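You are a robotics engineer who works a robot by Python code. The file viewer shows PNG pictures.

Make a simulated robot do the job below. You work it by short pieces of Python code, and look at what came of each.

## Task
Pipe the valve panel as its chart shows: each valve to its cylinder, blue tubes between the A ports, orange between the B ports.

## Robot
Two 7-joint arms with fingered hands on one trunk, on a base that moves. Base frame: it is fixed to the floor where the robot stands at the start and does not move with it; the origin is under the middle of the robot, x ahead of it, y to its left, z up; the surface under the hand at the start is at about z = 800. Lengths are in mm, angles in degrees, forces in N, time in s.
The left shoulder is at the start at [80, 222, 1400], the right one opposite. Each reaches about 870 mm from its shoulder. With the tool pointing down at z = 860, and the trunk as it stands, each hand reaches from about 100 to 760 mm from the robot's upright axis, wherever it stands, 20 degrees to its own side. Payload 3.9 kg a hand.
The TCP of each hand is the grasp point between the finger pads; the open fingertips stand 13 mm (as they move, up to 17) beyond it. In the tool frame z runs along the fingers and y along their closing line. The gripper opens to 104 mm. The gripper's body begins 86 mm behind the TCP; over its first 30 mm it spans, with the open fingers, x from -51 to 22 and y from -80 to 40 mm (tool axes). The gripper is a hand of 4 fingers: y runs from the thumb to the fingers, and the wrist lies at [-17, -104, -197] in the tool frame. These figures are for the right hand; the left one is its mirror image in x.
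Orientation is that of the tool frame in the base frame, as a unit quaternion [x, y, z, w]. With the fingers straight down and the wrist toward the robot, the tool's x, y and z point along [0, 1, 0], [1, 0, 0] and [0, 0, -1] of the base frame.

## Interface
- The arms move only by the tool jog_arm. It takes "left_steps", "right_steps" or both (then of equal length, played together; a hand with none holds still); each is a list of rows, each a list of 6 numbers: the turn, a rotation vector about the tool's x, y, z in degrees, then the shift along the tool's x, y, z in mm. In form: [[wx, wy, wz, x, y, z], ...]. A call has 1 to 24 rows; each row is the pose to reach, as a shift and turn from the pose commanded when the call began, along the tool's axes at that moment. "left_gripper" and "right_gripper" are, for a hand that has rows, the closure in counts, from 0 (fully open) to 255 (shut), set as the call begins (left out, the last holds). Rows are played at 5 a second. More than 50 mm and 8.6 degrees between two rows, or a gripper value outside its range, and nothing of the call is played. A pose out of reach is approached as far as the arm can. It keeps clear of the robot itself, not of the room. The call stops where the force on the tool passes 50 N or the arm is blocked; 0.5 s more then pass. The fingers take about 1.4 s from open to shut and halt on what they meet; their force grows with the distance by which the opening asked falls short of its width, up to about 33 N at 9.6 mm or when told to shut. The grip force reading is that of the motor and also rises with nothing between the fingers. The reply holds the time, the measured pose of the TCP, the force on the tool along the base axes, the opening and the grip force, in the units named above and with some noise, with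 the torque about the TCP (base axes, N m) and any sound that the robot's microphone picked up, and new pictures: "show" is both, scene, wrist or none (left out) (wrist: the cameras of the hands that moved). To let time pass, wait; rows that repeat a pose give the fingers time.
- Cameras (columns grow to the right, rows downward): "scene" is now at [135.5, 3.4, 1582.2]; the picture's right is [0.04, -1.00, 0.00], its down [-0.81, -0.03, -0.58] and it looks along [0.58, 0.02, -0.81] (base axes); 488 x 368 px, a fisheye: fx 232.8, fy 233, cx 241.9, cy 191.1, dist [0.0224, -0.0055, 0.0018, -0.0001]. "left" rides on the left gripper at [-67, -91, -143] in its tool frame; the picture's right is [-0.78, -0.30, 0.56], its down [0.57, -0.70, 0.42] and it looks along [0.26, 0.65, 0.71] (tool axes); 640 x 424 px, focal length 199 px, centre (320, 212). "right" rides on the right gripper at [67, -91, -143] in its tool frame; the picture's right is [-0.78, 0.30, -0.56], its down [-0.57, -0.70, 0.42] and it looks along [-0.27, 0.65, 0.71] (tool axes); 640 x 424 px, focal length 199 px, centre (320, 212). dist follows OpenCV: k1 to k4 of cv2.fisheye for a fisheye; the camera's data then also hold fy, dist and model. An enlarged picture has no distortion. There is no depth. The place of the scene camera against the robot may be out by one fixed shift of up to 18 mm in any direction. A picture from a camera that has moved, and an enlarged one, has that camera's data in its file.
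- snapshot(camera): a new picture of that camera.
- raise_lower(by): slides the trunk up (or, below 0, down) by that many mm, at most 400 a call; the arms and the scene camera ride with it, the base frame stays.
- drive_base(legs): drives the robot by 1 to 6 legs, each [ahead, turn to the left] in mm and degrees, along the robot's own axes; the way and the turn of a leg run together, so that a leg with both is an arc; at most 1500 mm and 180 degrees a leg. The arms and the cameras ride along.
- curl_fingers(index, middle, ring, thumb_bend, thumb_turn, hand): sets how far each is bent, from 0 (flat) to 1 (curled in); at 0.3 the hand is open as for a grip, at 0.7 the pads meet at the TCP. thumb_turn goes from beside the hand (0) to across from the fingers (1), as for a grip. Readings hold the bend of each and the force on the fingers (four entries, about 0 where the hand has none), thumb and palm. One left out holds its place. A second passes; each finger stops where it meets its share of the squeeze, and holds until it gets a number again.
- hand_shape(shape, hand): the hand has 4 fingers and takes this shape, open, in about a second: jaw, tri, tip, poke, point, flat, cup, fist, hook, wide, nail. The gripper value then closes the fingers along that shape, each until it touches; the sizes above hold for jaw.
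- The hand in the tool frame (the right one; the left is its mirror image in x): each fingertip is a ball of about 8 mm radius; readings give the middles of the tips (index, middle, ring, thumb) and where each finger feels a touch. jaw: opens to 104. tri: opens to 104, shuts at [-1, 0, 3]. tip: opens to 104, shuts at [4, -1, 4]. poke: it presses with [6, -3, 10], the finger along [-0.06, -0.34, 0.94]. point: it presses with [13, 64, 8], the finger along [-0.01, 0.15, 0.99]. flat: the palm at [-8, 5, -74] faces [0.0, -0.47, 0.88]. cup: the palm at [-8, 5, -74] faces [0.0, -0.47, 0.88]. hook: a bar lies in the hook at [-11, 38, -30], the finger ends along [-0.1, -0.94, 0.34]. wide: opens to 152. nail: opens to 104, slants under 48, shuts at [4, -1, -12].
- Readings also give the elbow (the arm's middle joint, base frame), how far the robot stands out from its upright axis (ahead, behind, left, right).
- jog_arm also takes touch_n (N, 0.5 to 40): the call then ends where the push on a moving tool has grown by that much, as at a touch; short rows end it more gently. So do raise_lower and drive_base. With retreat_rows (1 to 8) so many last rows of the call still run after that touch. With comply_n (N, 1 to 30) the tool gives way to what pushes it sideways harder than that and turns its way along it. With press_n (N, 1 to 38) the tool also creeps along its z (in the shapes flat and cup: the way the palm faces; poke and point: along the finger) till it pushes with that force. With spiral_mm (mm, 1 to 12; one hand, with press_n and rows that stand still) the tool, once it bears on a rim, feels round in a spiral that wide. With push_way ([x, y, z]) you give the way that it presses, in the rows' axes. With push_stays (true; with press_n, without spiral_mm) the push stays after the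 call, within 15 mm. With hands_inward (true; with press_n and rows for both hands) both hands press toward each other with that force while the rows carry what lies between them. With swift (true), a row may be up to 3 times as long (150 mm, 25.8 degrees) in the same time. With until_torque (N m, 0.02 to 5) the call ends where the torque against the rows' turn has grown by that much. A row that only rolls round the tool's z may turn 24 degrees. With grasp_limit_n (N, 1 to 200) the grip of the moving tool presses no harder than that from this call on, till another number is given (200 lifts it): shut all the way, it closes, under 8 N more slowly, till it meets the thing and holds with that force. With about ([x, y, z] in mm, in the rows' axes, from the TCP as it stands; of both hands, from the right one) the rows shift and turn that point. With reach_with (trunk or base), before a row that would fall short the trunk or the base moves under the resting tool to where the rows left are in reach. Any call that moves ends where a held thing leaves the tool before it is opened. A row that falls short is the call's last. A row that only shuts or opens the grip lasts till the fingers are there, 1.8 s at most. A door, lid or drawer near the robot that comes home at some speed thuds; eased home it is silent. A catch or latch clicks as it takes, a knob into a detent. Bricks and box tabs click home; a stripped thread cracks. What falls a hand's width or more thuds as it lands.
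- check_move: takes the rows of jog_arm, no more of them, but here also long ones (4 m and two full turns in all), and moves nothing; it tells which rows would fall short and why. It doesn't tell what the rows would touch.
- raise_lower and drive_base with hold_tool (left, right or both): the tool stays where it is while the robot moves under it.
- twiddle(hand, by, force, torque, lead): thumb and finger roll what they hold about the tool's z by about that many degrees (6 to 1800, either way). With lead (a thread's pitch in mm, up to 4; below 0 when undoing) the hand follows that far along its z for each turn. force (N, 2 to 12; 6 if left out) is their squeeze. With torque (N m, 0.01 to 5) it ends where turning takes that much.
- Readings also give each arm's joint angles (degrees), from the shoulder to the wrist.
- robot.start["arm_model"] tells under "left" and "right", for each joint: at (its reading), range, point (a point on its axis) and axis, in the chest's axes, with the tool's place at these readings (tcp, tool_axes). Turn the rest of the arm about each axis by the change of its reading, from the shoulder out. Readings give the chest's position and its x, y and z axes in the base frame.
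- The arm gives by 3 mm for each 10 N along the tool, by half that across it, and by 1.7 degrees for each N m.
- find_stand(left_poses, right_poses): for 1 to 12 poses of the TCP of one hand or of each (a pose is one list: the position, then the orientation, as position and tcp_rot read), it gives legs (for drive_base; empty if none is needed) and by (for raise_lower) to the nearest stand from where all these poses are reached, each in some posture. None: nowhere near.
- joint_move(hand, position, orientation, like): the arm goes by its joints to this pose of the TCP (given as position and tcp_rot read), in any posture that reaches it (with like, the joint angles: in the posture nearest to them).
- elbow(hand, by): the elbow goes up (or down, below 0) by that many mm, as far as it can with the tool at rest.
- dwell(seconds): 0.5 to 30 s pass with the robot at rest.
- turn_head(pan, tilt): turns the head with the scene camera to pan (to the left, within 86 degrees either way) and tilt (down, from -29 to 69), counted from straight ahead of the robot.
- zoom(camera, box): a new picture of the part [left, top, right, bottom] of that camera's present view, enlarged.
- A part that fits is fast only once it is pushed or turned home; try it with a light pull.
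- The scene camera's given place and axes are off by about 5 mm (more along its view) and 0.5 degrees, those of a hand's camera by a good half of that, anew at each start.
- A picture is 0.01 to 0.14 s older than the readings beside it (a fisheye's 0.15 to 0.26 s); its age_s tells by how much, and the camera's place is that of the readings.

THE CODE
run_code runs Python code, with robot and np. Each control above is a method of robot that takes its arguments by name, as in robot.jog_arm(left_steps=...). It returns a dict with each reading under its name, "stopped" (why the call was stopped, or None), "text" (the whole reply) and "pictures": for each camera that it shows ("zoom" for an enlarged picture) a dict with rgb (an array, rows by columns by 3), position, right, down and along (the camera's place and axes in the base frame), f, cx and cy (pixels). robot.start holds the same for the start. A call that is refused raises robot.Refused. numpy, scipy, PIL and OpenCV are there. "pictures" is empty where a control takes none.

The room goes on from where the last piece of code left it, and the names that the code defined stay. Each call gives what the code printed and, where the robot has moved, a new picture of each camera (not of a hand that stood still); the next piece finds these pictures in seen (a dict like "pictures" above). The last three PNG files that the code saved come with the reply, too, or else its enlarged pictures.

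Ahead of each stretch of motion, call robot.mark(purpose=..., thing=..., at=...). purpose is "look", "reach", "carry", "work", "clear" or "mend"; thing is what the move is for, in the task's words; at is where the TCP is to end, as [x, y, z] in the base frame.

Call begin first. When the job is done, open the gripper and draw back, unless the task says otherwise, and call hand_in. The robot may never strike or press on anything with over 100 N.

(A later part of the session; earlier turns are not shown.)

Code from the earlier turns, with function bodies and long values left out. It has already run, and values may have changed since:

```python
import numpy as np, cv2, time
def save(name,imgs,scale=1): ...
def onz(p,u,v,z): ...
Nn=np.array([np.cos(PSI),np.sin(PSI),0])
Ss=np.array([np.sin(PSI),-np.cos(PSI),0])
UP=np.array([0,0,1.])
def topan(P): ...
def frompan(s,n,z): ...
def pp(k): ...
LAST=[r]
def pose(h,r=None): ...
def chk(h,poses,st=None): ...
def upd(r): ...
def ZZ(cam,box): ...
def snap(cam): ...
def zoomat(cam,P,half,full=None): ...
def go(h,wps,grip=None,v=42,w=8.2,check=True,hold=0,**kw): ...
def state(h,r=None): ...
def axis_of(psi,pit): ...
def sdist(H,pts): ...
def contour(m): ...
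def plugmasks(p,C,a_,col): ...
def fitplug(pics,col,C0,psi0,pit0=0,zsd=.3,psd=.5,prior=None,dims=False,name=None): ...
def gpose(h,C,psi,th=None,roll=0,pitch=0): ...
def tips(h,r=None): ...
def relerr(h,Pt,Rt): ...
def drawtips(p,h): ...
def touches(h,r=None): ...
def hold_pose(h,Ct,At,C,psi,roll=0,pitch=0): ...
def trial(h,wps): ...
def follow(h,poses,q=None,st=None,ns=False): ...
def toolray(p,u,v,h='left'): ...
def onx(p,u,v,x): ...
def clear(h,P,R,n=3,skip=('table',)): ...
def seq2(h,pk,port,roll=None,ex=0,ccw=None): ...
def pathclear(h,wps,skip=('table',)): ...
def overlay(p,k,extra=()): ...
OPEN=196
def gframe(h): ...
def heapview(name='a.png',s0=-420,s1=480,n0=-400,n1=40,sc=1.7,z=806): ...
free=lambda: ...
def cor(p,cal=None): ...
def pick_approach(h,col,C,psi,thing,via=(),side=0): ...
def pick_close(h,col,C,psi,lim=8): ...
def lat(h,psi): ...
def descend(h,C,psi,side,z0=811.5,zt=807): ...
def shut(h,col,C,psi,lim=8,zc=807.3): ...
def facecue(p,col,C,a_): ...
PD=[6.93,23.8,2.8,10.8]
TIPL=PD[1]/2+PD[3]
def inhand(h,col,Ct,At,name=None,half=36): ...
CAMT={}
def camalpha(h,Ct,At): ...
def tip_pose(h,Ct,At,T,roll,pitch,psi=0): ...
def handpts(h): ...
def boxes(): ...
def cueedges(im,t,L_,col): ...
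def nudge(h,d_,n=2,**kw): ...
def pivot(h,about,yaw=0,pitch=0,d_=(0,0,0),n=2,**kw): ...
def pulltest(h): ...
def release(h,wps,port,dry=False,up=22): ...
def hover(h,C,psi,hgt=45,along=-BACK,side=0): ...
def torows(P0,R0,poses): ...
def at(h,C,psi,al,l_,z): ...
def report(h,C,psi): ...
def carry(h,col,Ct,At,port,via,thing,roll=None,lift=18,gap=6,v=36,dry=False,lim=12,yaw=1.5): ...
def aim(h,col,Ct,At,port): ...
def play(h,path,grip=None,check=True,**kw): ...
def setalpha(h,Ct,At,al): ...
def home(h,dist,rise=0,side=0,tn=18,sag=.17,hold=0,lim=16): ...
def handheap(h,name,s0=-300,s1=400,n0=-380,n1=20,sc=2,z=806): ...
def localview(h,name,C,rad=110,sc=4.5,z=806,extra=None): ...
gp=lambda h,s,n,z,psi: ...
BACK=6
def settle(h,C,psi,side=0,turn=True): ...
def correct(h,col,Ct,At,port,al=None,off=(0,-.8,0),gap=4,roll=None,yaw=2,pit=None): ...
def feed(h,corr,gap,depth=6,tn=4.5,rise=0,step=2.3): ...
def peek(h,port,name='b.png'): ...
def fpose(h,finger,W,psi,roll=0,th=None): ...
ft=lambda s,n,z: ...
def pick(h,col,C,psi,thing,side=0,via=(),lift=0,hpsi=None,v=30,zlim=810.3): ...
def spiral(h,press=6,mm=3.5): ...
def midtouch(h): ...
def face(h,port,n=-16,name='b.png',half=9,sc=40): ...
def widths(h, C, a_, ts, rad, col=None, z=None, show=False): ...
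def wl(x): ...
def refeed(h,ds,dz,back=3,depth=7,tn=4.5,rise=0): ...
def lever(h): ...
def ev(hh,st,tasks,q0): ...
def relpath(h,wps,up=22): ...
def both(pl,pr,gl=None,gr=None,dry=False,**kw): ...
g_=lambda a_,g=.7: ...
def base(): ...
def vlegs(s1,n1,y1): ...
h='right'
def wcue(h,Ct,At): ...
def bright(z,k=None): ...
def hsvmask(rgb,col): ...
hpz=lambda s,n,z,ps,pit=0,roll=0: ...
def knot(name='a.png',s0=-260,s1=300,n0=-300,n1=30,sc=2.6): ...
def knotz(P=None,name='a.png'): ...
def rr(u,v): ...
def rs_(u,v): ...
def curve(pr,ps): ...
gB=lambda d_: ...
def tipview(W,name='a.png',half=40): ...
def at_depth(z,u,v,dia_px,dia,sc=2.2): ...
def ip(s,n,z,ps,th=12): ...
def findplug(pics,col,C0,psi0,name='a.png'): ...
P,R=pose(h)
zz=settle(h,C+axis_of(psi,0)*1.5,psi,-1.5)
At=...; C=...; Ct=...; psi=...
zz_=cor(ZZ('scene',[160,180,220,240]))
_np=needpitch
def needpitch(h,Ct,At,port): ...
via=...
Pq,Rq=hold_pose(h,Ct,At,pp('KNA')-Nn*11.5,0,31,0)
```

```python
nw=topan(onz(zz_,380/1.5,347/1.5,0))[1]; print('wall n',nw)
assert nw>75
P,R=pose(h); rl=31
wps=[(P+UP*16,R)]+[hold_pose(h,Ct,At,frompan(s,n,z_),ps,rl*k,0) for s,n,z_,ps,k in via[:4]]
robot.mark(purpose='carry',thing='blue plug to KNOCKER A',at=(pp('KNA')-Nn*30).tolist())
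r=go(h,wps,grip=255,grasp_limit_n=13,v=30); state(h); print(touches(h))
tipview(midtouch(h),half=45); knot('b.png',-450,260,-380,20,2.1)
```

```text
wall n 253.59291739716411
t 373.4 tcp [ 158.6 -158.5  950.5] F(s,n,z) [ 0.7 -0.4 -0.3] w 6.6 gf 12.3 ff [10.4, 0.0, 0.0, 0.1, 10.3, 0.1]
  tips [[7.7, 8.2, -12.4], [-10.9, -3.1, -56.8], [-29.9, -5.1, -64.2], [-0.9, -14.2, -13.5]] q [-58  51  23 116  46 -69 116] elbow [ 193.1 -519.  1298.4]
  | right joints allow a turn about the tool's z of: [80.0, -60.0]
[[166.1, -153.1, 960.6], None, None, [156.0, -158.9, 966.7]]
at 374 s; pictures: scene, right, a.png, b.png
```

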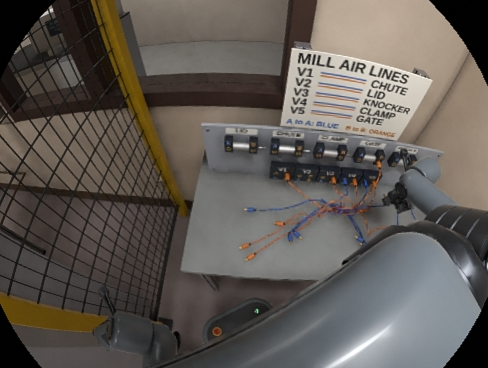

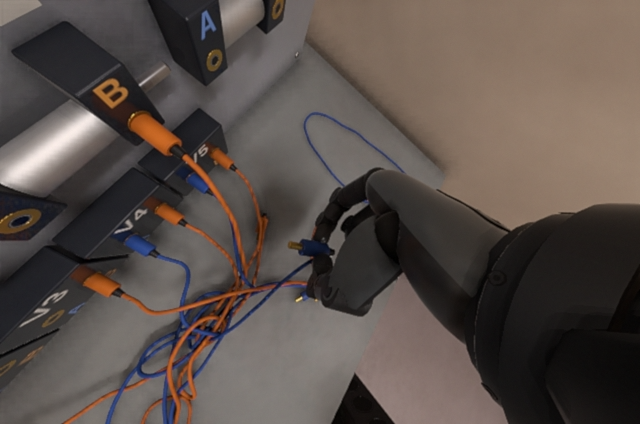

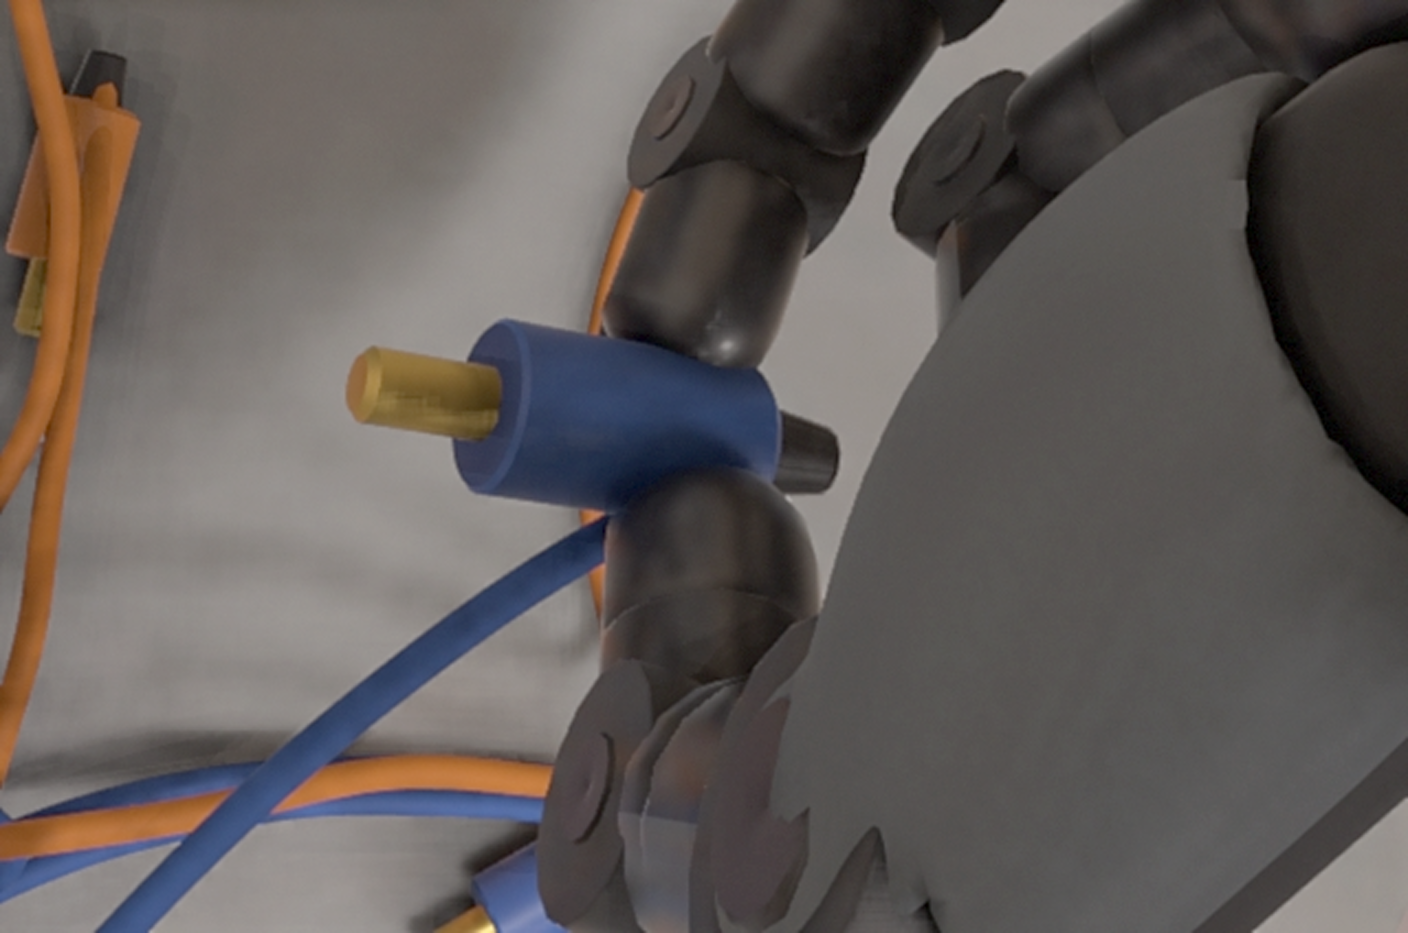

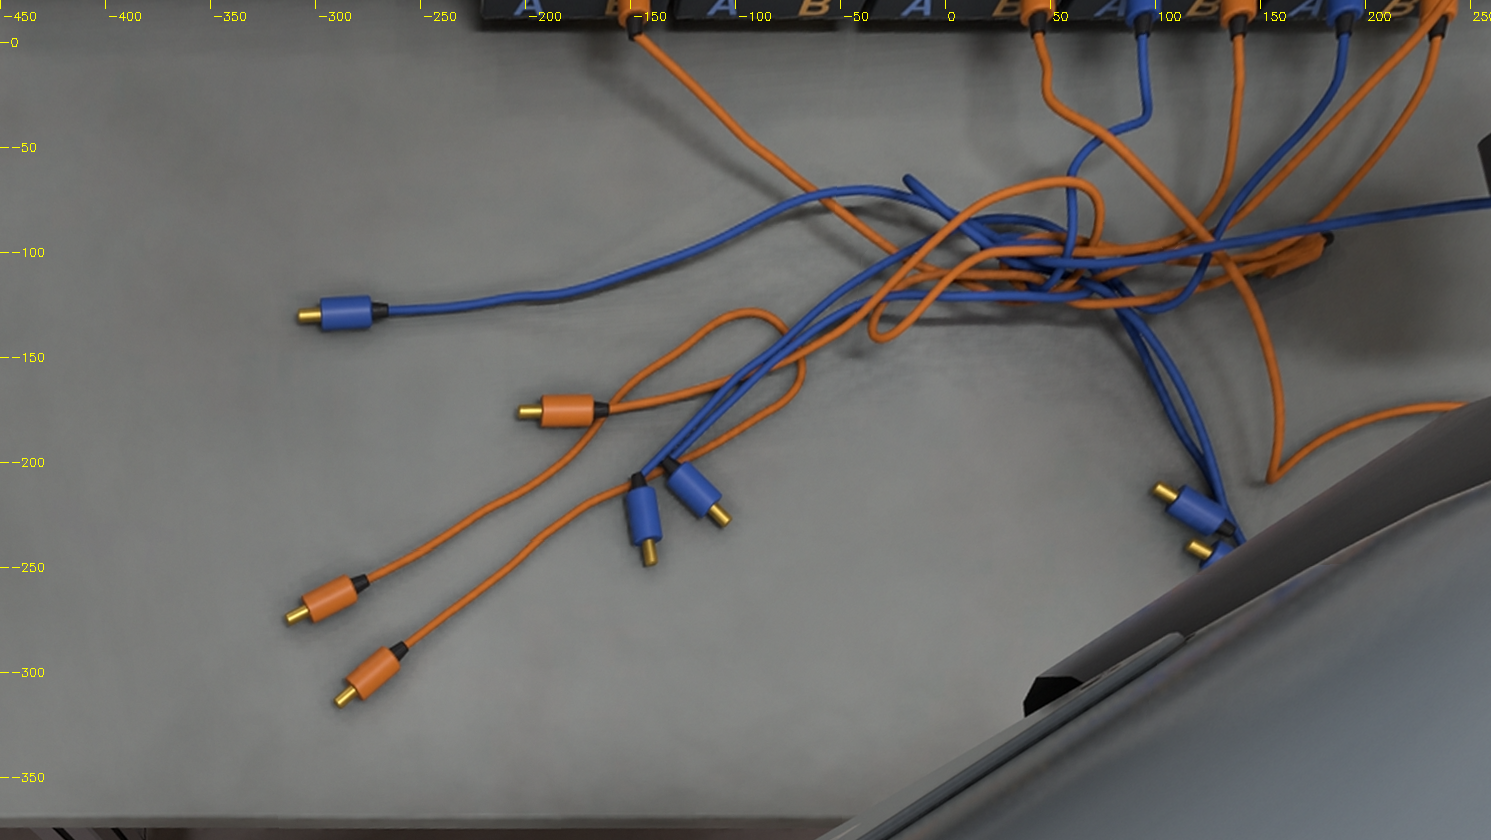

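```python
Ct,At=setalpha(h,Ct,At,19); Ct,At=inhand(h,'B',Ct,At,'b.png')
r=carry(h,'B',Ct,At,'KNA',[(268,-108,980,6,1),(240,-75,977,1,1)],'blue plug to KNOCKER A',roll=31,lim=13,gap=14,yaw=0,lift=0,v=28)
if r: Ct,At=aim(h,'B',Ct,At,'KNA'); wcue(h,Ct,At)
```

```text
Traceback (most recent call last):
  File "code183", line 2, in <module>
    Ct,At=setalpha(h,Ct,At,19); Ct,At=inhand(h,'B',Ct,At,'b.png')
                                      ~~~~~~^^^^^^^^^^^^^^^^^^^^^
  File "code49", line 23, in inhand
    C,psi,pit,cst=fitplug([z],col,C0,psi,pit,zsd=50,psd=50,prior=prior)
                  ~~~~~~~^^^^^^^^^^^^^^^^^^^^^^^^^^^^^^^^^^^^^^^^^^^^^^
  File "code18", line 89, in fitplug
    assert D,'plug not seen'
           ^
AssertionError: plug not seen
at 374 s; pictures: 1468_zoom.png
```

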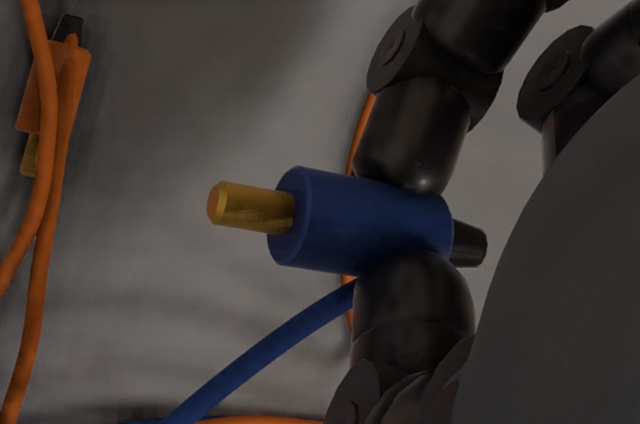

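```python
def hsvmask(rgb,col):
    hh=cv2.cvtColor(cv2.GaussianBlur(rgb,(0,0),.8),cv2.COLOR_RGB2HSV).astype(int); H,Sa,V=hh[...,0],hh[...,1],hh[...,2]
    if col=='B': return (H>100)&(H<125)&(Sa>115)&(V>30)
    if col=='O': return (H>3)&(H<17)&(Sa>130)&(V>45)
    if col=='G': return (H>=15)&(H<35)&(Sa>95)&(V>45)
Ct,At=inhand(h,'B',Ct,At,'b.png')
P,R=pose(h); im,t,L_,al=facecue(zoomat(h,P+R@Ct,36),'B',P+R@Ct,R@At); save('a.png',[cv2.resize(g_(np.clip(im,0,255),.55)[:,::2],None,fx=2.34,fy=2.34,interpolation=cv2.INTER_CUBIC)],1.3)
```

```text
inhand: C [ 160.4 -152.2  964. ] psi 21.8 pit 5.1 cost 33.3 tip [ 152.  -131.2  966. ] Ct [  7.2  -3.7 -12.6] d 2.75 alpha 19.4 (was 19.4) pinch at -3.8
at 374 s; pictures: b.png, a.png
```

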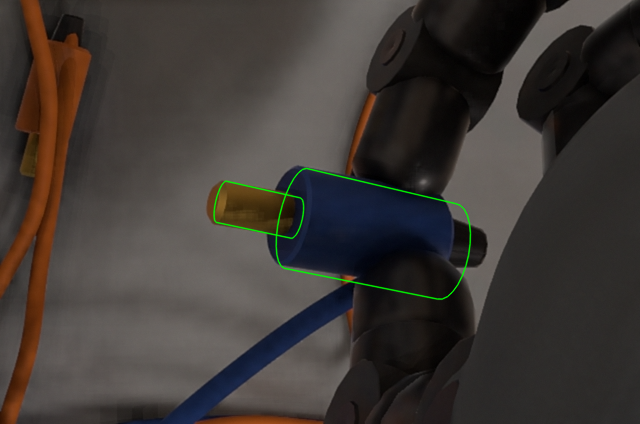

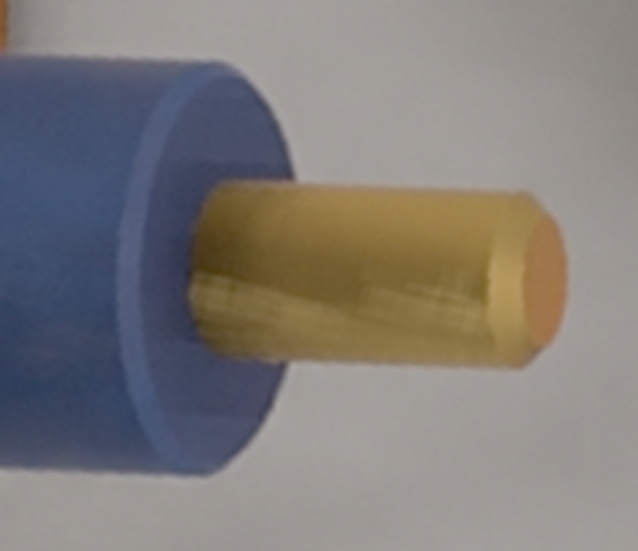

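```python
def inhand2(h,col,Ct,At,al,name='b.png'):
    Ct,At=setalpha(h,Ct,At,al); P,R=pose(h); C0=P+R@Ct; a0=R@At
    psi=np.degrees(np.arctan2(-a0@Ss,a0@Nn)); pit=np.degrees(np.arcsin(a0[2])); z=zoomat(h,C0+a0*5,36); Pc=cor(z)['position']; mid=midtouch(h); vv=(Pc-mid)/np.linalg.norm(Pc-mid)
    def prior(C,a_):
        d_=mid-C; d_=d_-a_*(d_@a_); F=Pc-C-a_*PD[1]/2; return [(d_@vv)/.5,(np.degrees(np.arcsin(F@a_/np.linalg.norm(F)))-al)/.3]
    C,psi,pit,cst=fitplug([z],col,C0,psi,pit,zsd=50,psd=50,prior=prior,name=name); a_=axis_of(psi,pit)
    print('C',topan(C),'psi %.1f pit %.1f cost %.1f'%(psi,pit,cst),'tip',topan(C+a_*TIPL),'pinch at %.1f'%((mid-C)@a_)); return R.T@(C-P),R.T@a_
Ct,At=inhand2(h,'B',Ct,At,25.5)
for pit in (0,5,10):
  for rl in (31,20):
    Pq,Rq=hold_pose(h,Ct,At,pp('KNA')-Nn*9,0,rl,pit); print(pit,rl,clear(h,Pq,Rq,5),topan(Pq+Rq@CAMT[h]['position']),chk(h,[hold_pose(h,Ct,At,pp('KNA')-Nn*60,0,rl,pit),(Pq,Rq)]))
```

```text
C [ 160.2 -151.5  964.5] psi 21.9 pit 11.2 cost 35.5 tip [ 151.9 -130.9  968.9] pinch at -4.5
0 31 [(-14.7, 'wrist', 'chart'), (3.8, 'thip', 'KNA'), (4.4, 'thb', 'board'), (7.8, 'thip', 'GAArod'), (8.5, 'flange', 'chart')] [ 242.    71.7 1122.4] ok
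0 20 [(-18.9, 'wrist', 'chart'), (-12.4, 'brk', 'chart'), (3.3, 'flange', 'chart'), (4.3, 'thb', 'board'), (5.2, 'cam', 'chart')] [ 213.7   71.7 1122. ] ok
5 31 [(2.4, 'wrist', 'chart'), (4.6, 'thip', 'KNA'), (9.4, 'thip', 'GAArod'), (11.3, 'thb', 'board'), (11.9, 'ixmcp', 'KNB')] [ 242.    58.6 1128.9] ok
5 20 [(-11.3, 'brk', 'chart'), (-8.1, 'cam', 'chart'), (-0.9, 'wrist', 'chart'), (7.1, 'thip', 'KNA'), (8.3, 'thip', 'GAArod')] [ 213.7   58.6 1128.5] ok
10 31 [(5.4, 'thip', 'KNA'), (11.0, 'thip', 'GAArod'), (13.5, 'ixpip', 'KNAbar'), (14.2, 'ixmcp', 'KNB'), (15.9, 'ixmcp', 'KNAbar')] [ 242.    44.9 1134.2] ok
10 20 [(-12.0, 'cam', 'chart'), (2.7, 'brk', 'chart'), (7.6, 'thip', 'KNA'), (9.5, 'thip', 'GAArod'), (15.0, 'ixpip', 'KNAbar')] [ 213.7   45.  1133.8] ok
at 374 s; pictures: scene, b.png
```

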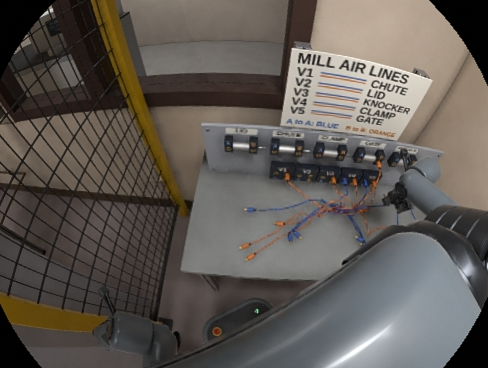

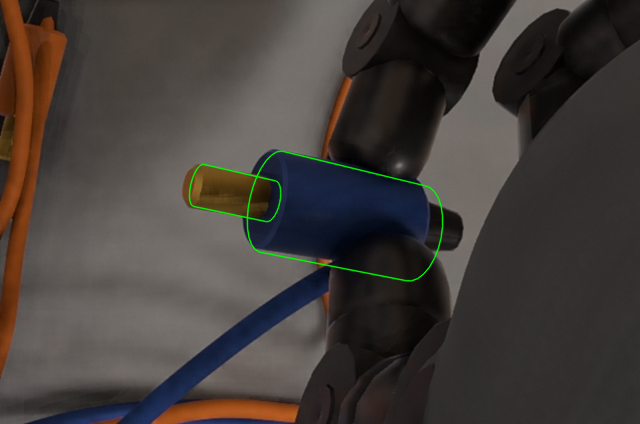

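```python
PITOV=[19]
def needpitch(h,Ct,At,port): return PITOV[0] if PITOV[0] is not None else (0. if abs(topan(pp(port))[0])>225 else _np(h,Ct,At,port))
r=carry(h,'B',Ct,At,'KNA',[(270,-108,972,6,1),(240,-75,968,1,1)],'blue plug to KNOCKER A',roll=31,lim=13,gap=7,yaw=0,lift=0,v=28)
def aim2(h,col,Ct,At,port):
    P,R=pose(h); z=zoomat(h,pp(port)-Nn*14,36); im,t,L_,al=facecue(z,col,P+R@Ct,R@At)
    c_=cv2.resize(g_(np.clip(im,0,255),.55)[:,::2],None,fx=2.34,fy=2.34,interpolation=cv2.INTER_CUBIC)
    save('a.png',[g_(overlay(z,port),.6),c_],1.3); print('port',topan(pp(port)),'touch',touches(h),'cam',topan(cor(z)['position']))
if r: aim2(h,'B',Ct,At,'KNA')
```

```text
pitch 19 rows 9 clear (23.6, 'thip', 'KNA') seated [(9.1, 'thip', 'KNA'), (14.9, 'ixpip', 'KNAbar'), (16.3, 'thip', 'GAArod')]
t 376.6 tcp [225.7 -33.8 949.4] F(s,n,z) [ 0.2 -0.4 -0.9] w 6.5 gf 6.0 ff [5.2, 0.0, 0.0, 0.0, 5.4, 0.0]
  tips [[7.7, 8.2, -12.4], [-10.9, -3.1, -56.8], [-29.9, -5.1, -64.2], [0.3, -15.4, -12.9]] q [-32  51  27  86  52 -73 115] elbow [ 164.1 -428.1 1231.5]
  | right joints allow a turn about the tool's z of: [60.0, -70.0]
port [230.1  -0.2 975.3] touch [[236.7, -32.9, 959.0], None, None, [224.6, -34.1, 965.5]] cam [ 244.6    2.  1129.6]
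at 377 s; pictures: scene, right, a.png
```

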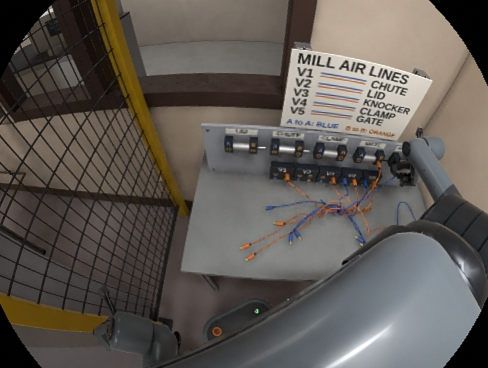

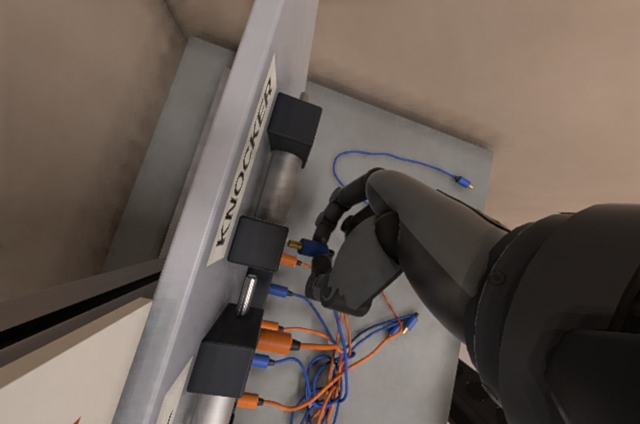

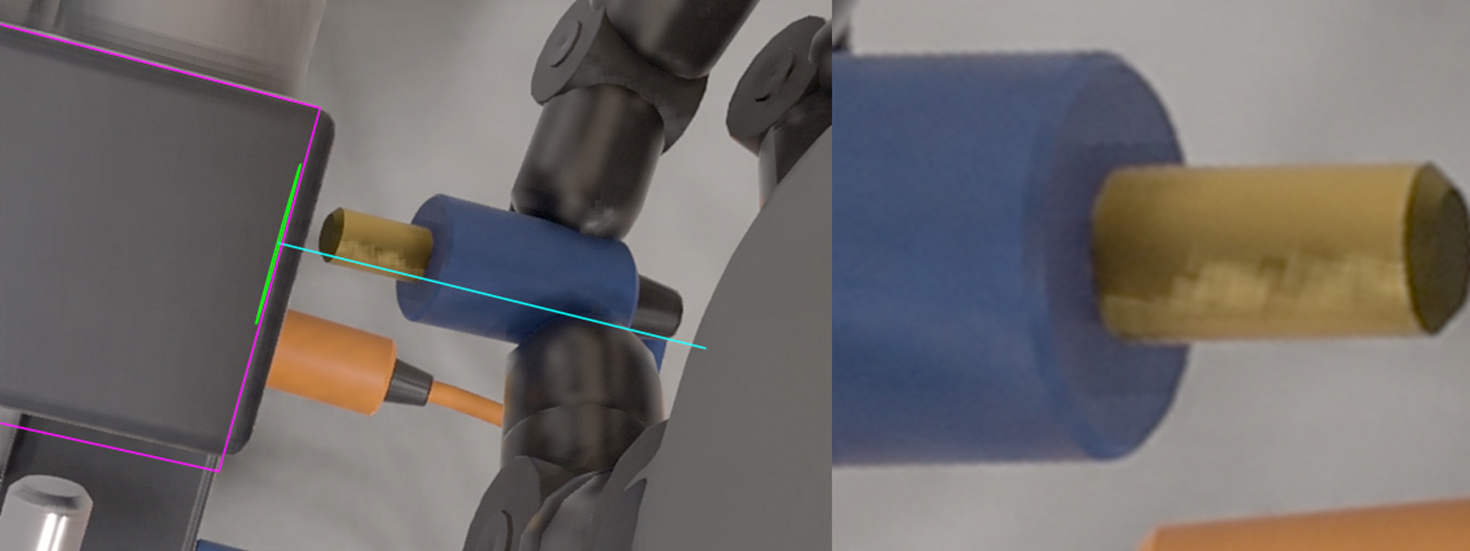

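```python
Ct,At=inhand2(h,'B',Ct,At,23); wcue(h,Ct,At)
print('GAB ref',wl(widths(h,pp('GAB')-Nn*12,Nn,(-9,3),6.93)))
```

```text
C [230.9 -28.7 963.5] psi -2.6 pit 16.1 cost 36.0 tip [231.8  -6.9 969.8] pinch at -4.9
width cue: body z 963.7 pin z 963.8 cam [ 244.6    2.  1129.6] level alpha 7.3 midtouch [230.7 -33.5 962.2]
GAB ref [[-0.96, -1.06, -1.05, -0.21], [13.595, 13.728, 13.653, 15.463], 175.9]
at 377 s; pictures: b.png
```

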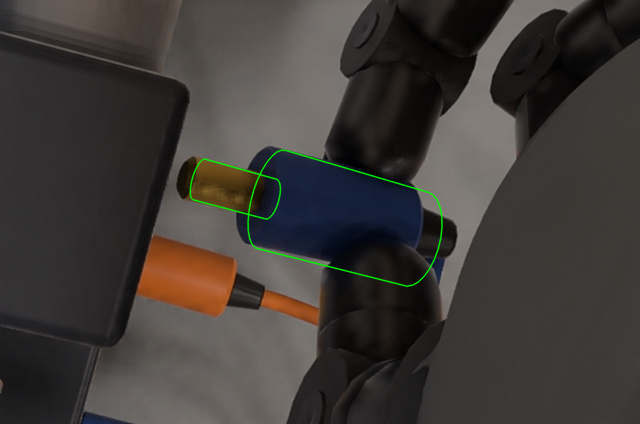

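```python
robot.mark(purpose='work',thing='blue plug into KNOCKER A',at=(pp('KNA')-Nn*19-UP*11).tolist())
P,R=pose(h); c_=-Ss*1.25+UP*5.3
pts=[c_*.5,c_,c_+Nn*1.5,c_+Nn*3.5,c_+Nn*5.5,c_+Nn*7.5]
r=upd(robot.jog_arm(right_steps=[np.r_[0,0,0,R.T@p].tolist() for p in pts],right_gripper=255,grasp_limit_n=8,touch_n=3)); state(h); print(topan(pose(h)[0])-topan(P))
aim2(h,'B',Ct,At,'KNA')
```

```text
STOPPED: stopped in row 6 (right hand): the force on the tool changed by as much as was asked; the commanded pose now lies on the row's line, as far along as the tool got
t 378.6 tcp [225.7 -28.2 957.7] F(s,n,z) [-1.6 -0.2 -0.7] w 5.9 gf 5.9 ff [5.4, 0.0, 0.0, 0.0, 5.5, 0.1]
  tips [[7.5, 7.4, -10.7], [-11.0, -2.3, -55.9], [-29.9, -3.7, -63.6], [0.3, -15.4, -12.9]] q [-32  52  27  86  52 -74 115] elbow [ 165.5 -425.2 1228.7]
  | right joints allow a turn about the tool's z of: [60.0, -70.0]
  | stopped in row 6 (right hand): the force on the tool changed by as much as was asked; the commanded pose now lies on the row's line, as far along as the tool got
[-0.   5.6  8.3]
port [230.1  -0.2 975.3] touch [[235.8, -27.2, 967.3], None, None, [224.3, -28.9, 972.8]] cam [ 243.7    8.2 1137.5]
at 379 s; pictures: scene, right, a.png
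```

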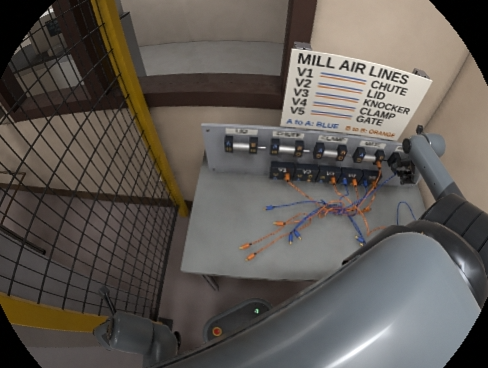

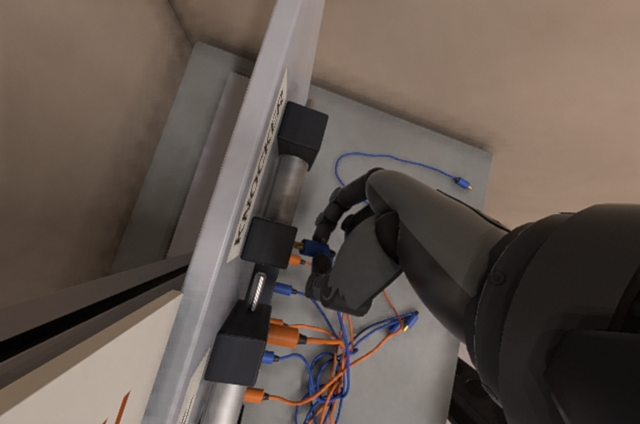

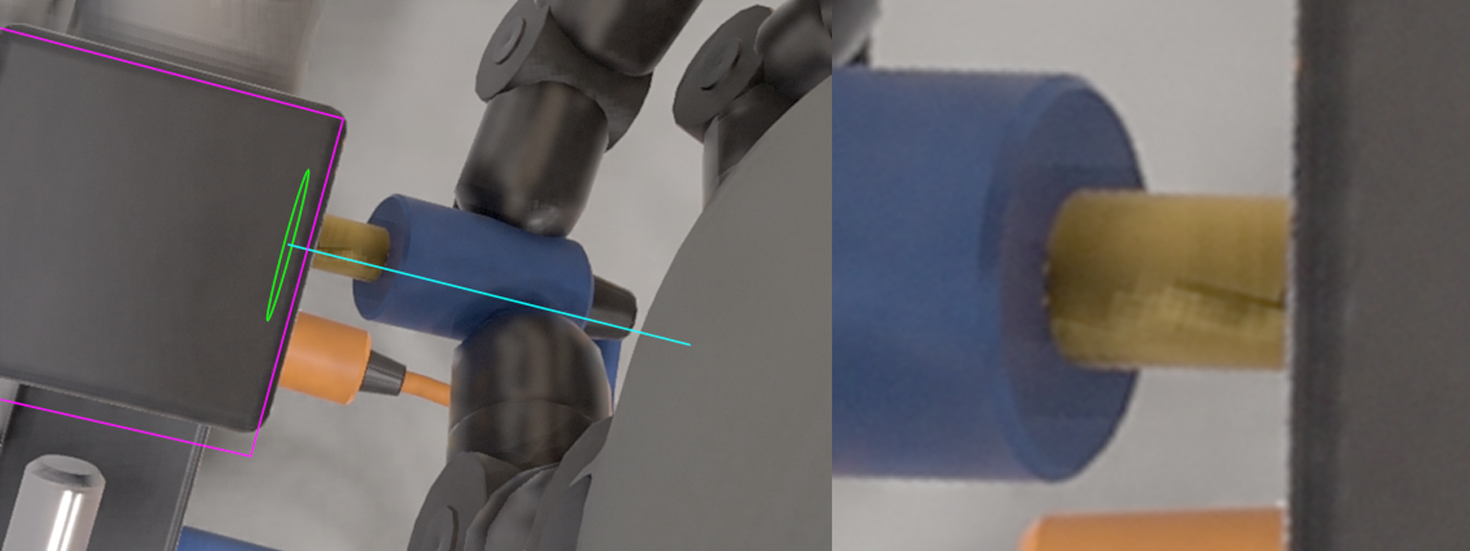

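```python
P,R=pose(h)
pts=[Nn*2-Ss*.3,Nn*2.7+UP*2-Ss*.5,Nn*3.4+UP*4-Ss*.5,Nn*4+UP*5.5-Ss*.5]
r=upd(robot.jog_arm(right_steps=[np.r_[0,0,0,R.T@p].tolist() for p in pts])); state(h); print(topan(pose(h)[0])-topan(P))
aim2(h,'B',Ct,At,'KNA')
```

```text
t 379.8 tcp [224.8 -28.4 963.3] F(s,n,z) [-0.6 -2.  -1.9] w 5.4 gf 8.4 ff [8.0, 0.1, 0.0, 0.1, 6.7, 0.1]
  tips [[7.5, 7.4, -10.7], [-10.6, -3.0, -57.0], [-29.9, -3.7, -63.6], [0.0, -14.0, -11.9]] q [-31  52  28  87  53 -75 115] elbow [ 163.1 -425.5 1232.8]
  | right joints allow a turn about the tool's z of: [60.0, -70.0]
[-0.8 -0.2  5.6]
port [230.1  -0.2 975.3] touch [[235.8, -25.9, 970.8], None, None, [224.2, -29.9, 977.7]] cam [ 243.5   10.2 1142.4]
at 380 s; pictures: scene, right, a.png
```

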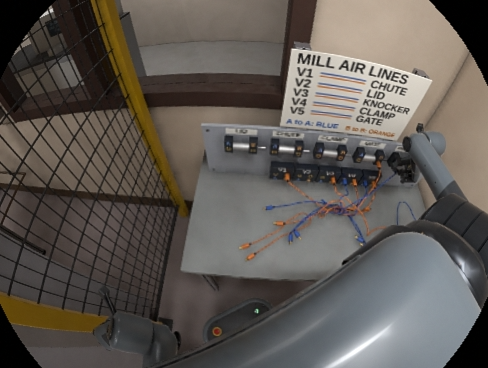

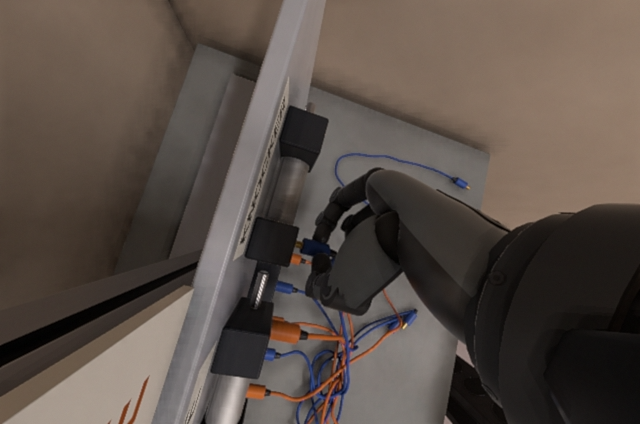

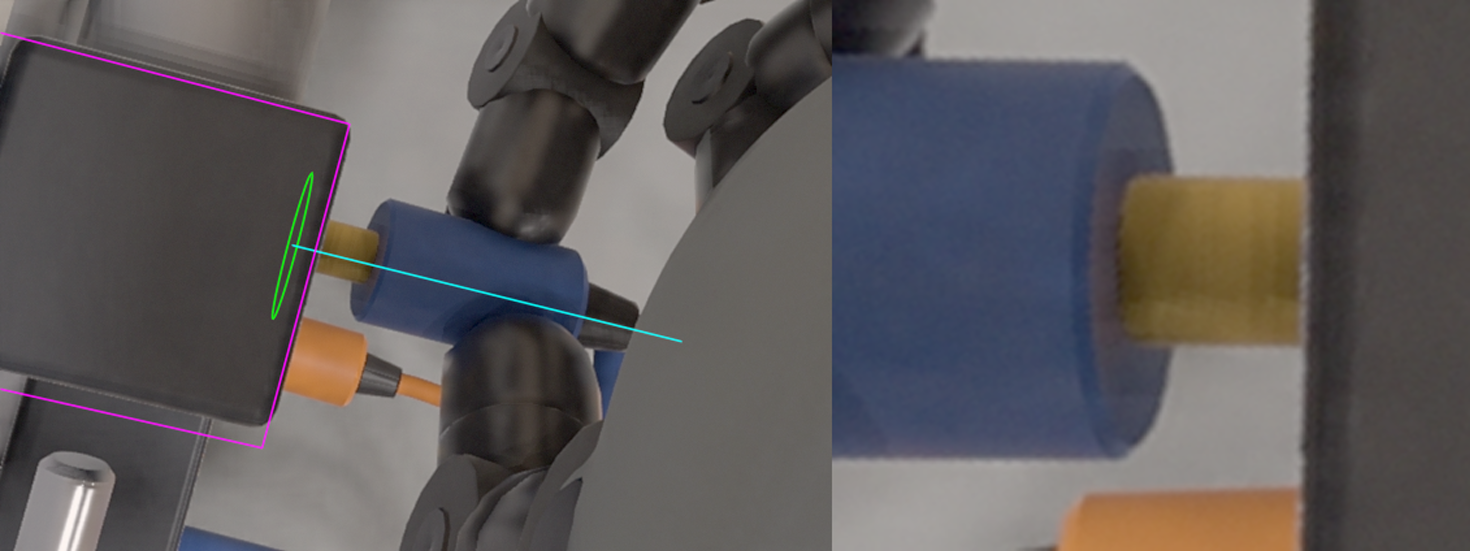

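```python
P,R=pose(h)
pts=[UP*2.2,UP*4+Nn*.7,UP*4.2+Nn*2.5,UP*4.2+Nn*4.5]
r=upd(robot.jog_arm(right_steps=[np.r_[0,0,0,R.T@p].tolist() for p in pts])); state(h); print(topan(pose(h)[0])-topan(P))
aim2(h,'B',Ct,At,'KNA')
```

```text
t 380.9 tcp [224.2 -24.6 965.9] F(s,n,z) [ 0.3 -5.5 -3.2] w 4.9 gf 7.6 ff [9.5, 0.0, 0.1, 0.1, 6.5, 0.0]
  tips [[7.6, 8.6, -11.2], [-10.6, -3.0, -57.0], [-29.9, -3.7, -63.6], [0.0, -14.0, -11.9]] q [-31  52  28  86  53 -76 115] elbow [ 165.6 -422.8 1235.5]
  | right joints allow a turn about the tool's z of: [60.0, -70.0]
[-0.6  3.8  2.6]
port [230.1  -0.2 975.3] touch [[234.4, -21.1, 971.5], None, None, [222.7, -25.3, 978.9]] cam [ 246.3   12.6 1146.4]
at 381 s; pictures: scene, right, a.png
```

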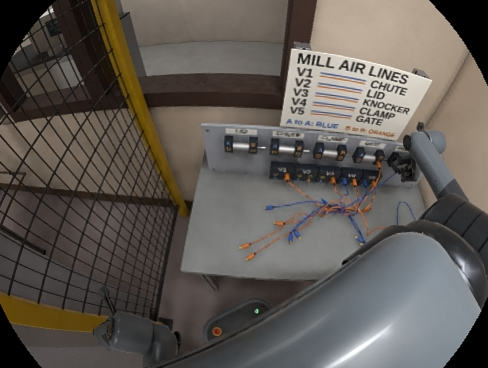

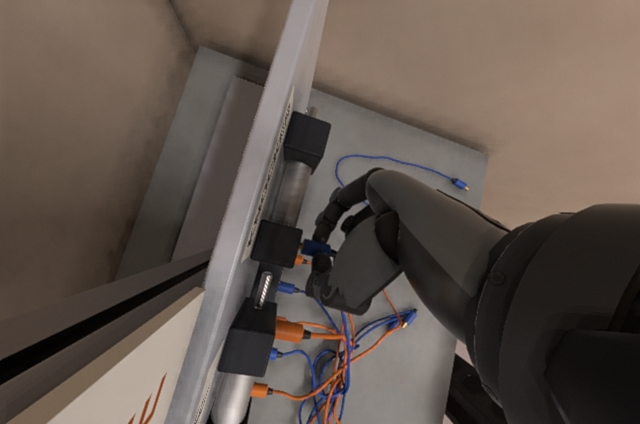

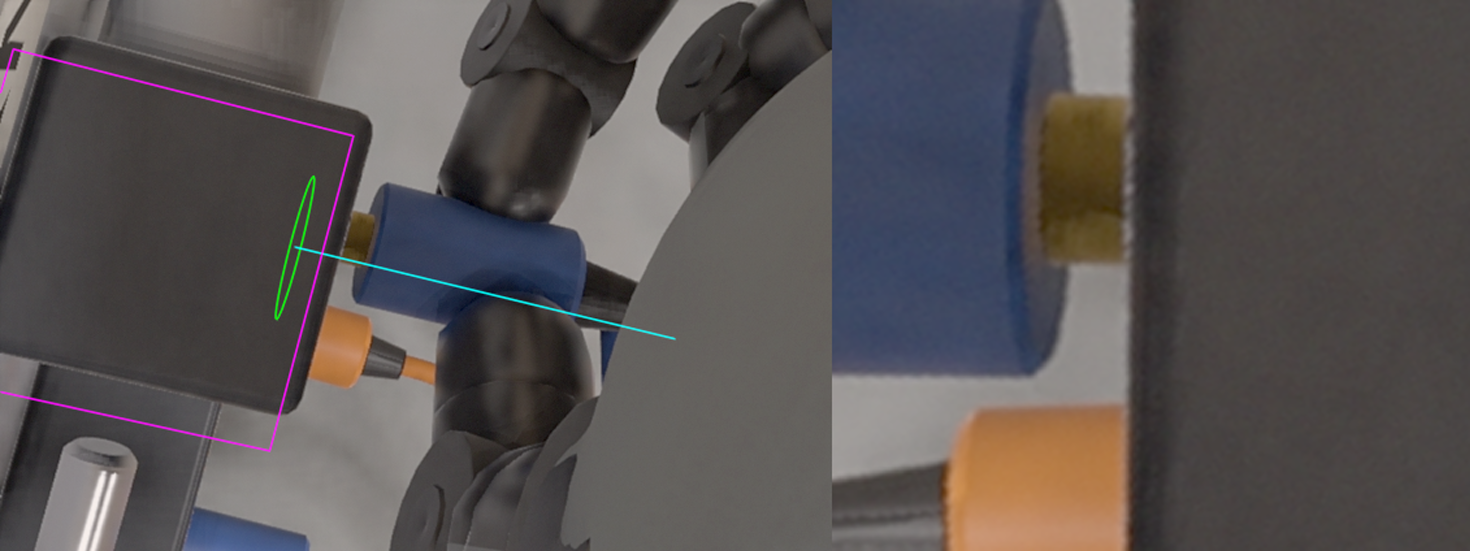

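```python
ok=home(h,14,rise=-1,side=0,tn=12,sag=.08); print(ok); lever(h); aim2(h,'B',Ct,At,'KNA')
```

```text
t 382.6 tcp [226.7 -16.6 965.8] F(s,n,z) [ -0.4 -17.   -3.4] w 4.3 gf 15.6 ff [16.7, 0.0, 0.0, 0.1, 16.8, 0.0]
  tips [[8.2, 7.7, -11.8], [-10.6, -3.0, -57.0], [-29.9, -3.7, -63.6], [-4.5, -12.3, -14.2]] q [-28  53  27  84  53 -76 115] elbow [ 164.9 -408.7 1235.1]
  | right joints allow a turn about the tool's z of: [60.0, -70.0]
moved [ 2.5  8.  -0.1] turn [-0.2 -0.1 -0.2] [[236.3, -13.2, 971.9], None, None, [225.6, -20.6, 977.2]]
False
F [ -0.4 -17.   -3.4] T [0.08, 0.02, -0.13] acts at (ds,dz) from tcp 8.0 5.0
port [230.1  -0.2 975.3] touch [[236.3, -13.2, 971.9], None, None, [225.6, -20.6, 977.2]] cam [ 246.8   21.  1145.7]
at 383 s; pictures: scene, right, a.png
```

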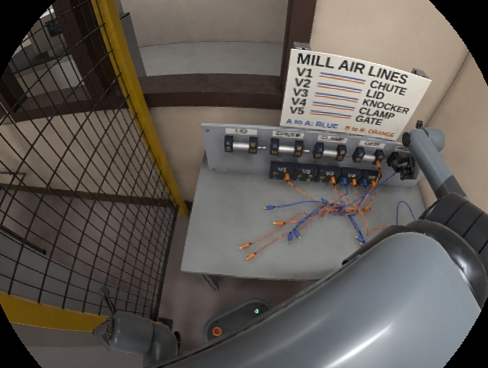

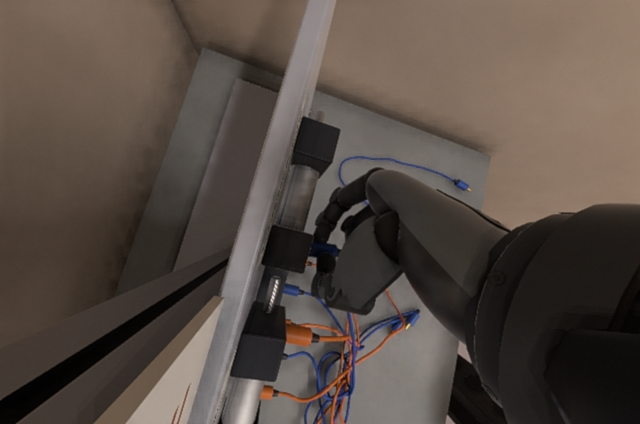

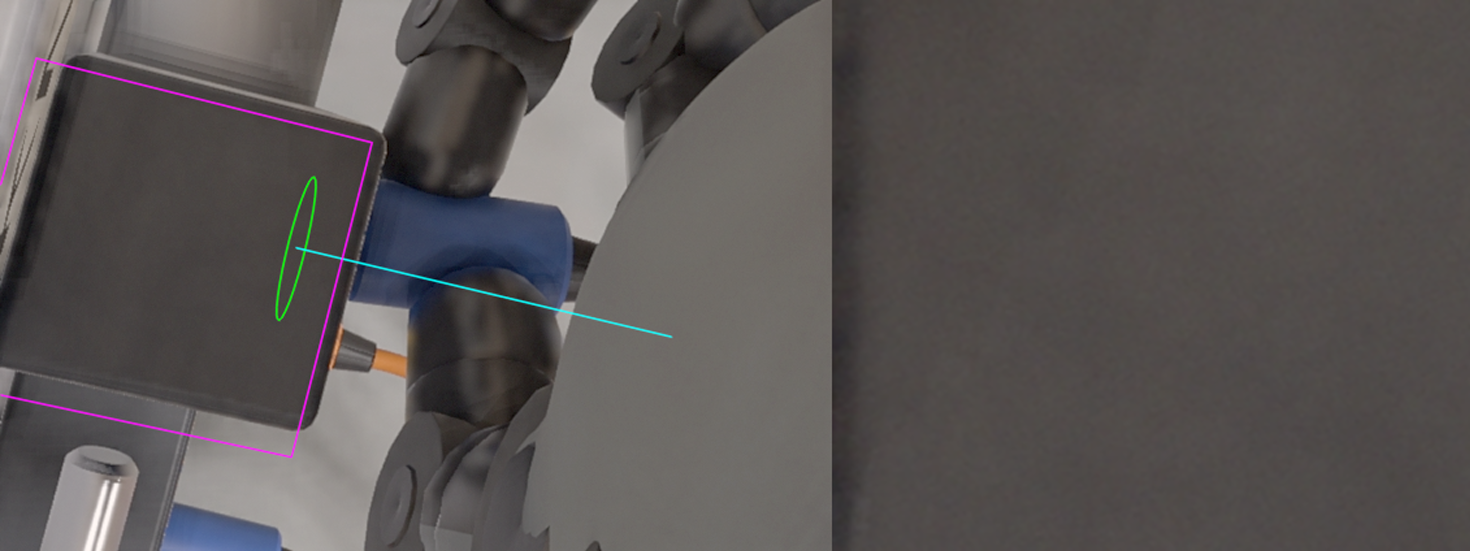

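```python
robot.mark(purpose='mend',thing='blue plug cocked in KNOCKER A',at=(pp('KNA')-Nn*23-UP*10).tolist())
r=nudge(h,(-1.5,-9,-1),2,grasp_limit_n=6,right_gripper=255)
P,R=pose(h); M=midtouch(h); print(topan(M))
r=upd(robot.jog_arm(right_steps=[[0]*6],right_gripper=222))
r=pivot(h,M,yaw=-9,d_=(-1,-4,0),n=2); aim2(h,'B',Ct,At,'KNA'); print([topan(t) for t in tips(h)[[0,3]]])
```

```text
t 383.4 tcp [224.7 -15.7 966.9] F(s,n,z) [ 3.6 -2.7 -1.7] w 4.6 gf 6.5 ff [12.6, 0.1, 0.0, 0.0, 7.8, 0.1]
  tips [[8.3, 9.0, -10.5], [-10.6, -3.0, -57.0], [-29.9, -3.7, -63.6], [-0.1, -13.0, -12.5]] q [-29  53  27  85  53 -76 115] elbow [ 163.2 -412.3 1233.3]
  | right joints allow a turn about the tool's z of: [60.0, -70.0]
moved [-2.   0.9  1.1] [[234.1, -10.5, 971.1], None, None, [223.8, -15.3, 978.5]]
[228.9 -12.9 974.8]
t 386.6 tcp [221.4 -17.7 967.4] F(s,n,z) [ 0.4  0.2 -0.8] w 13.9 gf 0.1 ff [0.7, 0.0, 0.0, 0.1, 0.1, 0.1]
  tips [[7.7, 14.1, -11.6], [-10.9, -4.0, -45.8], [-30.6, -6.9, -54.7], [-0.8, -16.6, -13.7]] q [-29  51  28  88  50 -78 125] elbow [ 160.4 -419.7 1225.9]
  | right joints allow a turn about the tool's z of: [70.0, -150.0]
moved [-4.3 -1.2  0.2] [[233.8, -18.1, 972.8], None, None, None]
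port [230.1  -0.2 975.3] touch [[233.8, -18.1, 972.8], None, None, None] cam [ 245.    14.4 1147.6]
[array([240.9, -19.9, 970.5]), array([213.9, -18.5, 987.6])]
at 387 s; pictures: scene, right, a.png
```

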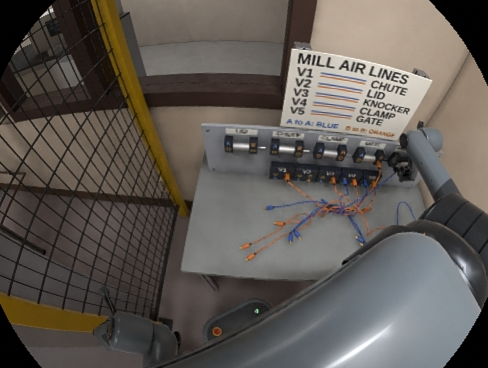

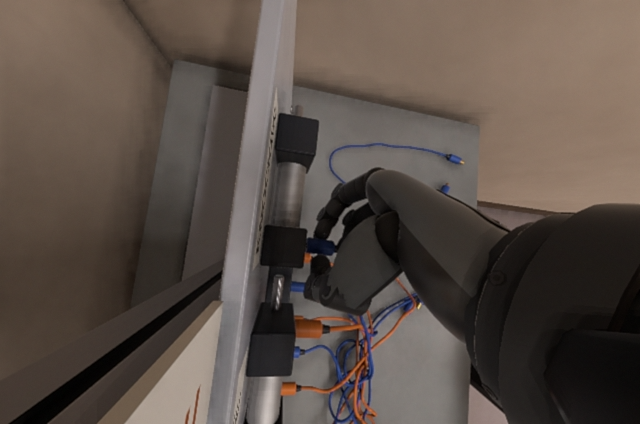

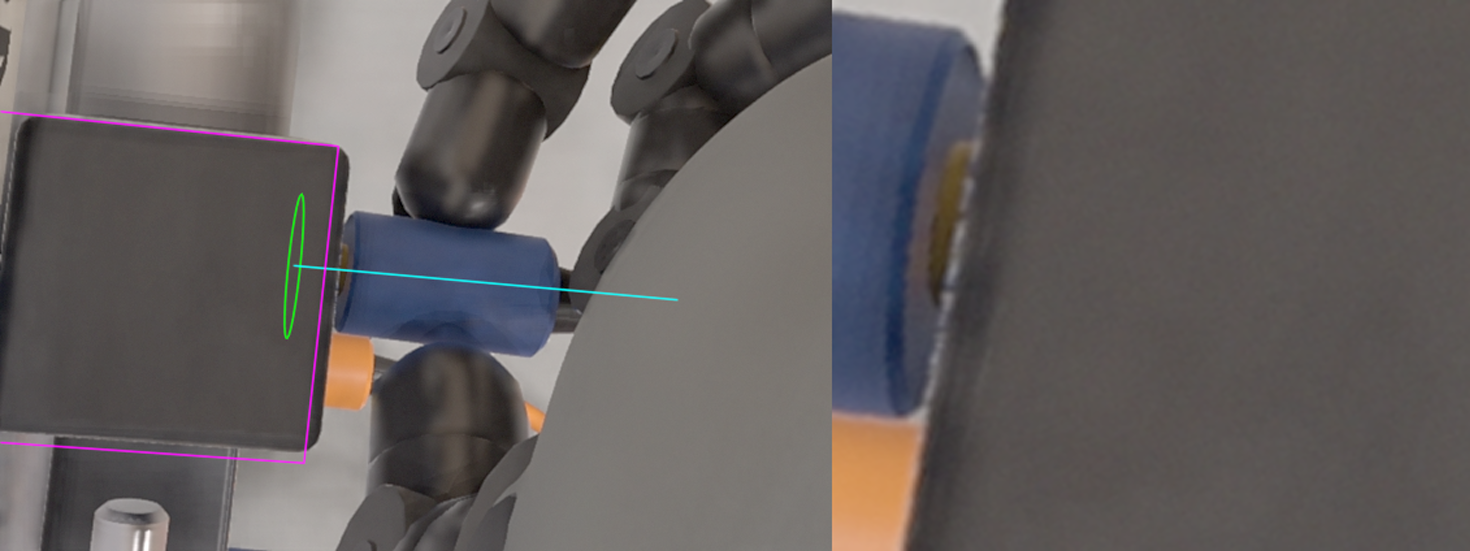

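```python
r=nudge(h,(1.3,-6,-2),2)
r=upd(robot.jog_arm(right_steps=[[0]*6],right_gripper=255,grasp_limit_n=9)); state(h); aim2(h,'B',Ct,At,'KNA')
```

```text
t 387.3 tcp [223.4 -25.2 964.2] F(s,n,z) [ 0.3 -0.1  0.3] w 14.0 gf 0.1 ff [0.0, 0.0, 0.0, 0.1, 0.1, 0.0]
  tips [[8.8, 13.5, -11.2], [-10.9, -4.0, -45.8], [-30.6, -6.9, -54.7], [-0.8, -16.6, -13.7]] q [-30  50  28  88  49 -78 125] elbow [ 160.7 -424.8 1223.7]
  | right joints allow a turn about the tool's z of: [70.0, -150.0]
moved [ 2.  -7.5 -3.2] None
t 388.4 tcp [223.5 -25.  962.9] F(s,n,z) [-0.1  2.2  0.4] w 8.3 gf 9.3 ff [6.9, 0.0, 0.1, 0.0, 7.3, 0.0]
  tips [[8.8, 9.9, -11.4], [-11.6, -4.4, -51.2], [-30.3, -7.0, -60.0], [-0.8, -13.6, -12.0]] q [-30  50  28  88  50 -78 125] elbow [ 160.7 -424.8 1223.7]
  | right joints allow a turn about the tool's z of: [70.0, -150.0]
port [230.1  -0.2 975.3] touch [[234.8, -26.3, 969.9], None, None, [224.2, -25.4, 977.0]] cam [ 247.8    6.8 1144.4]
at 388 s; pictures: scene, right, a.png
```

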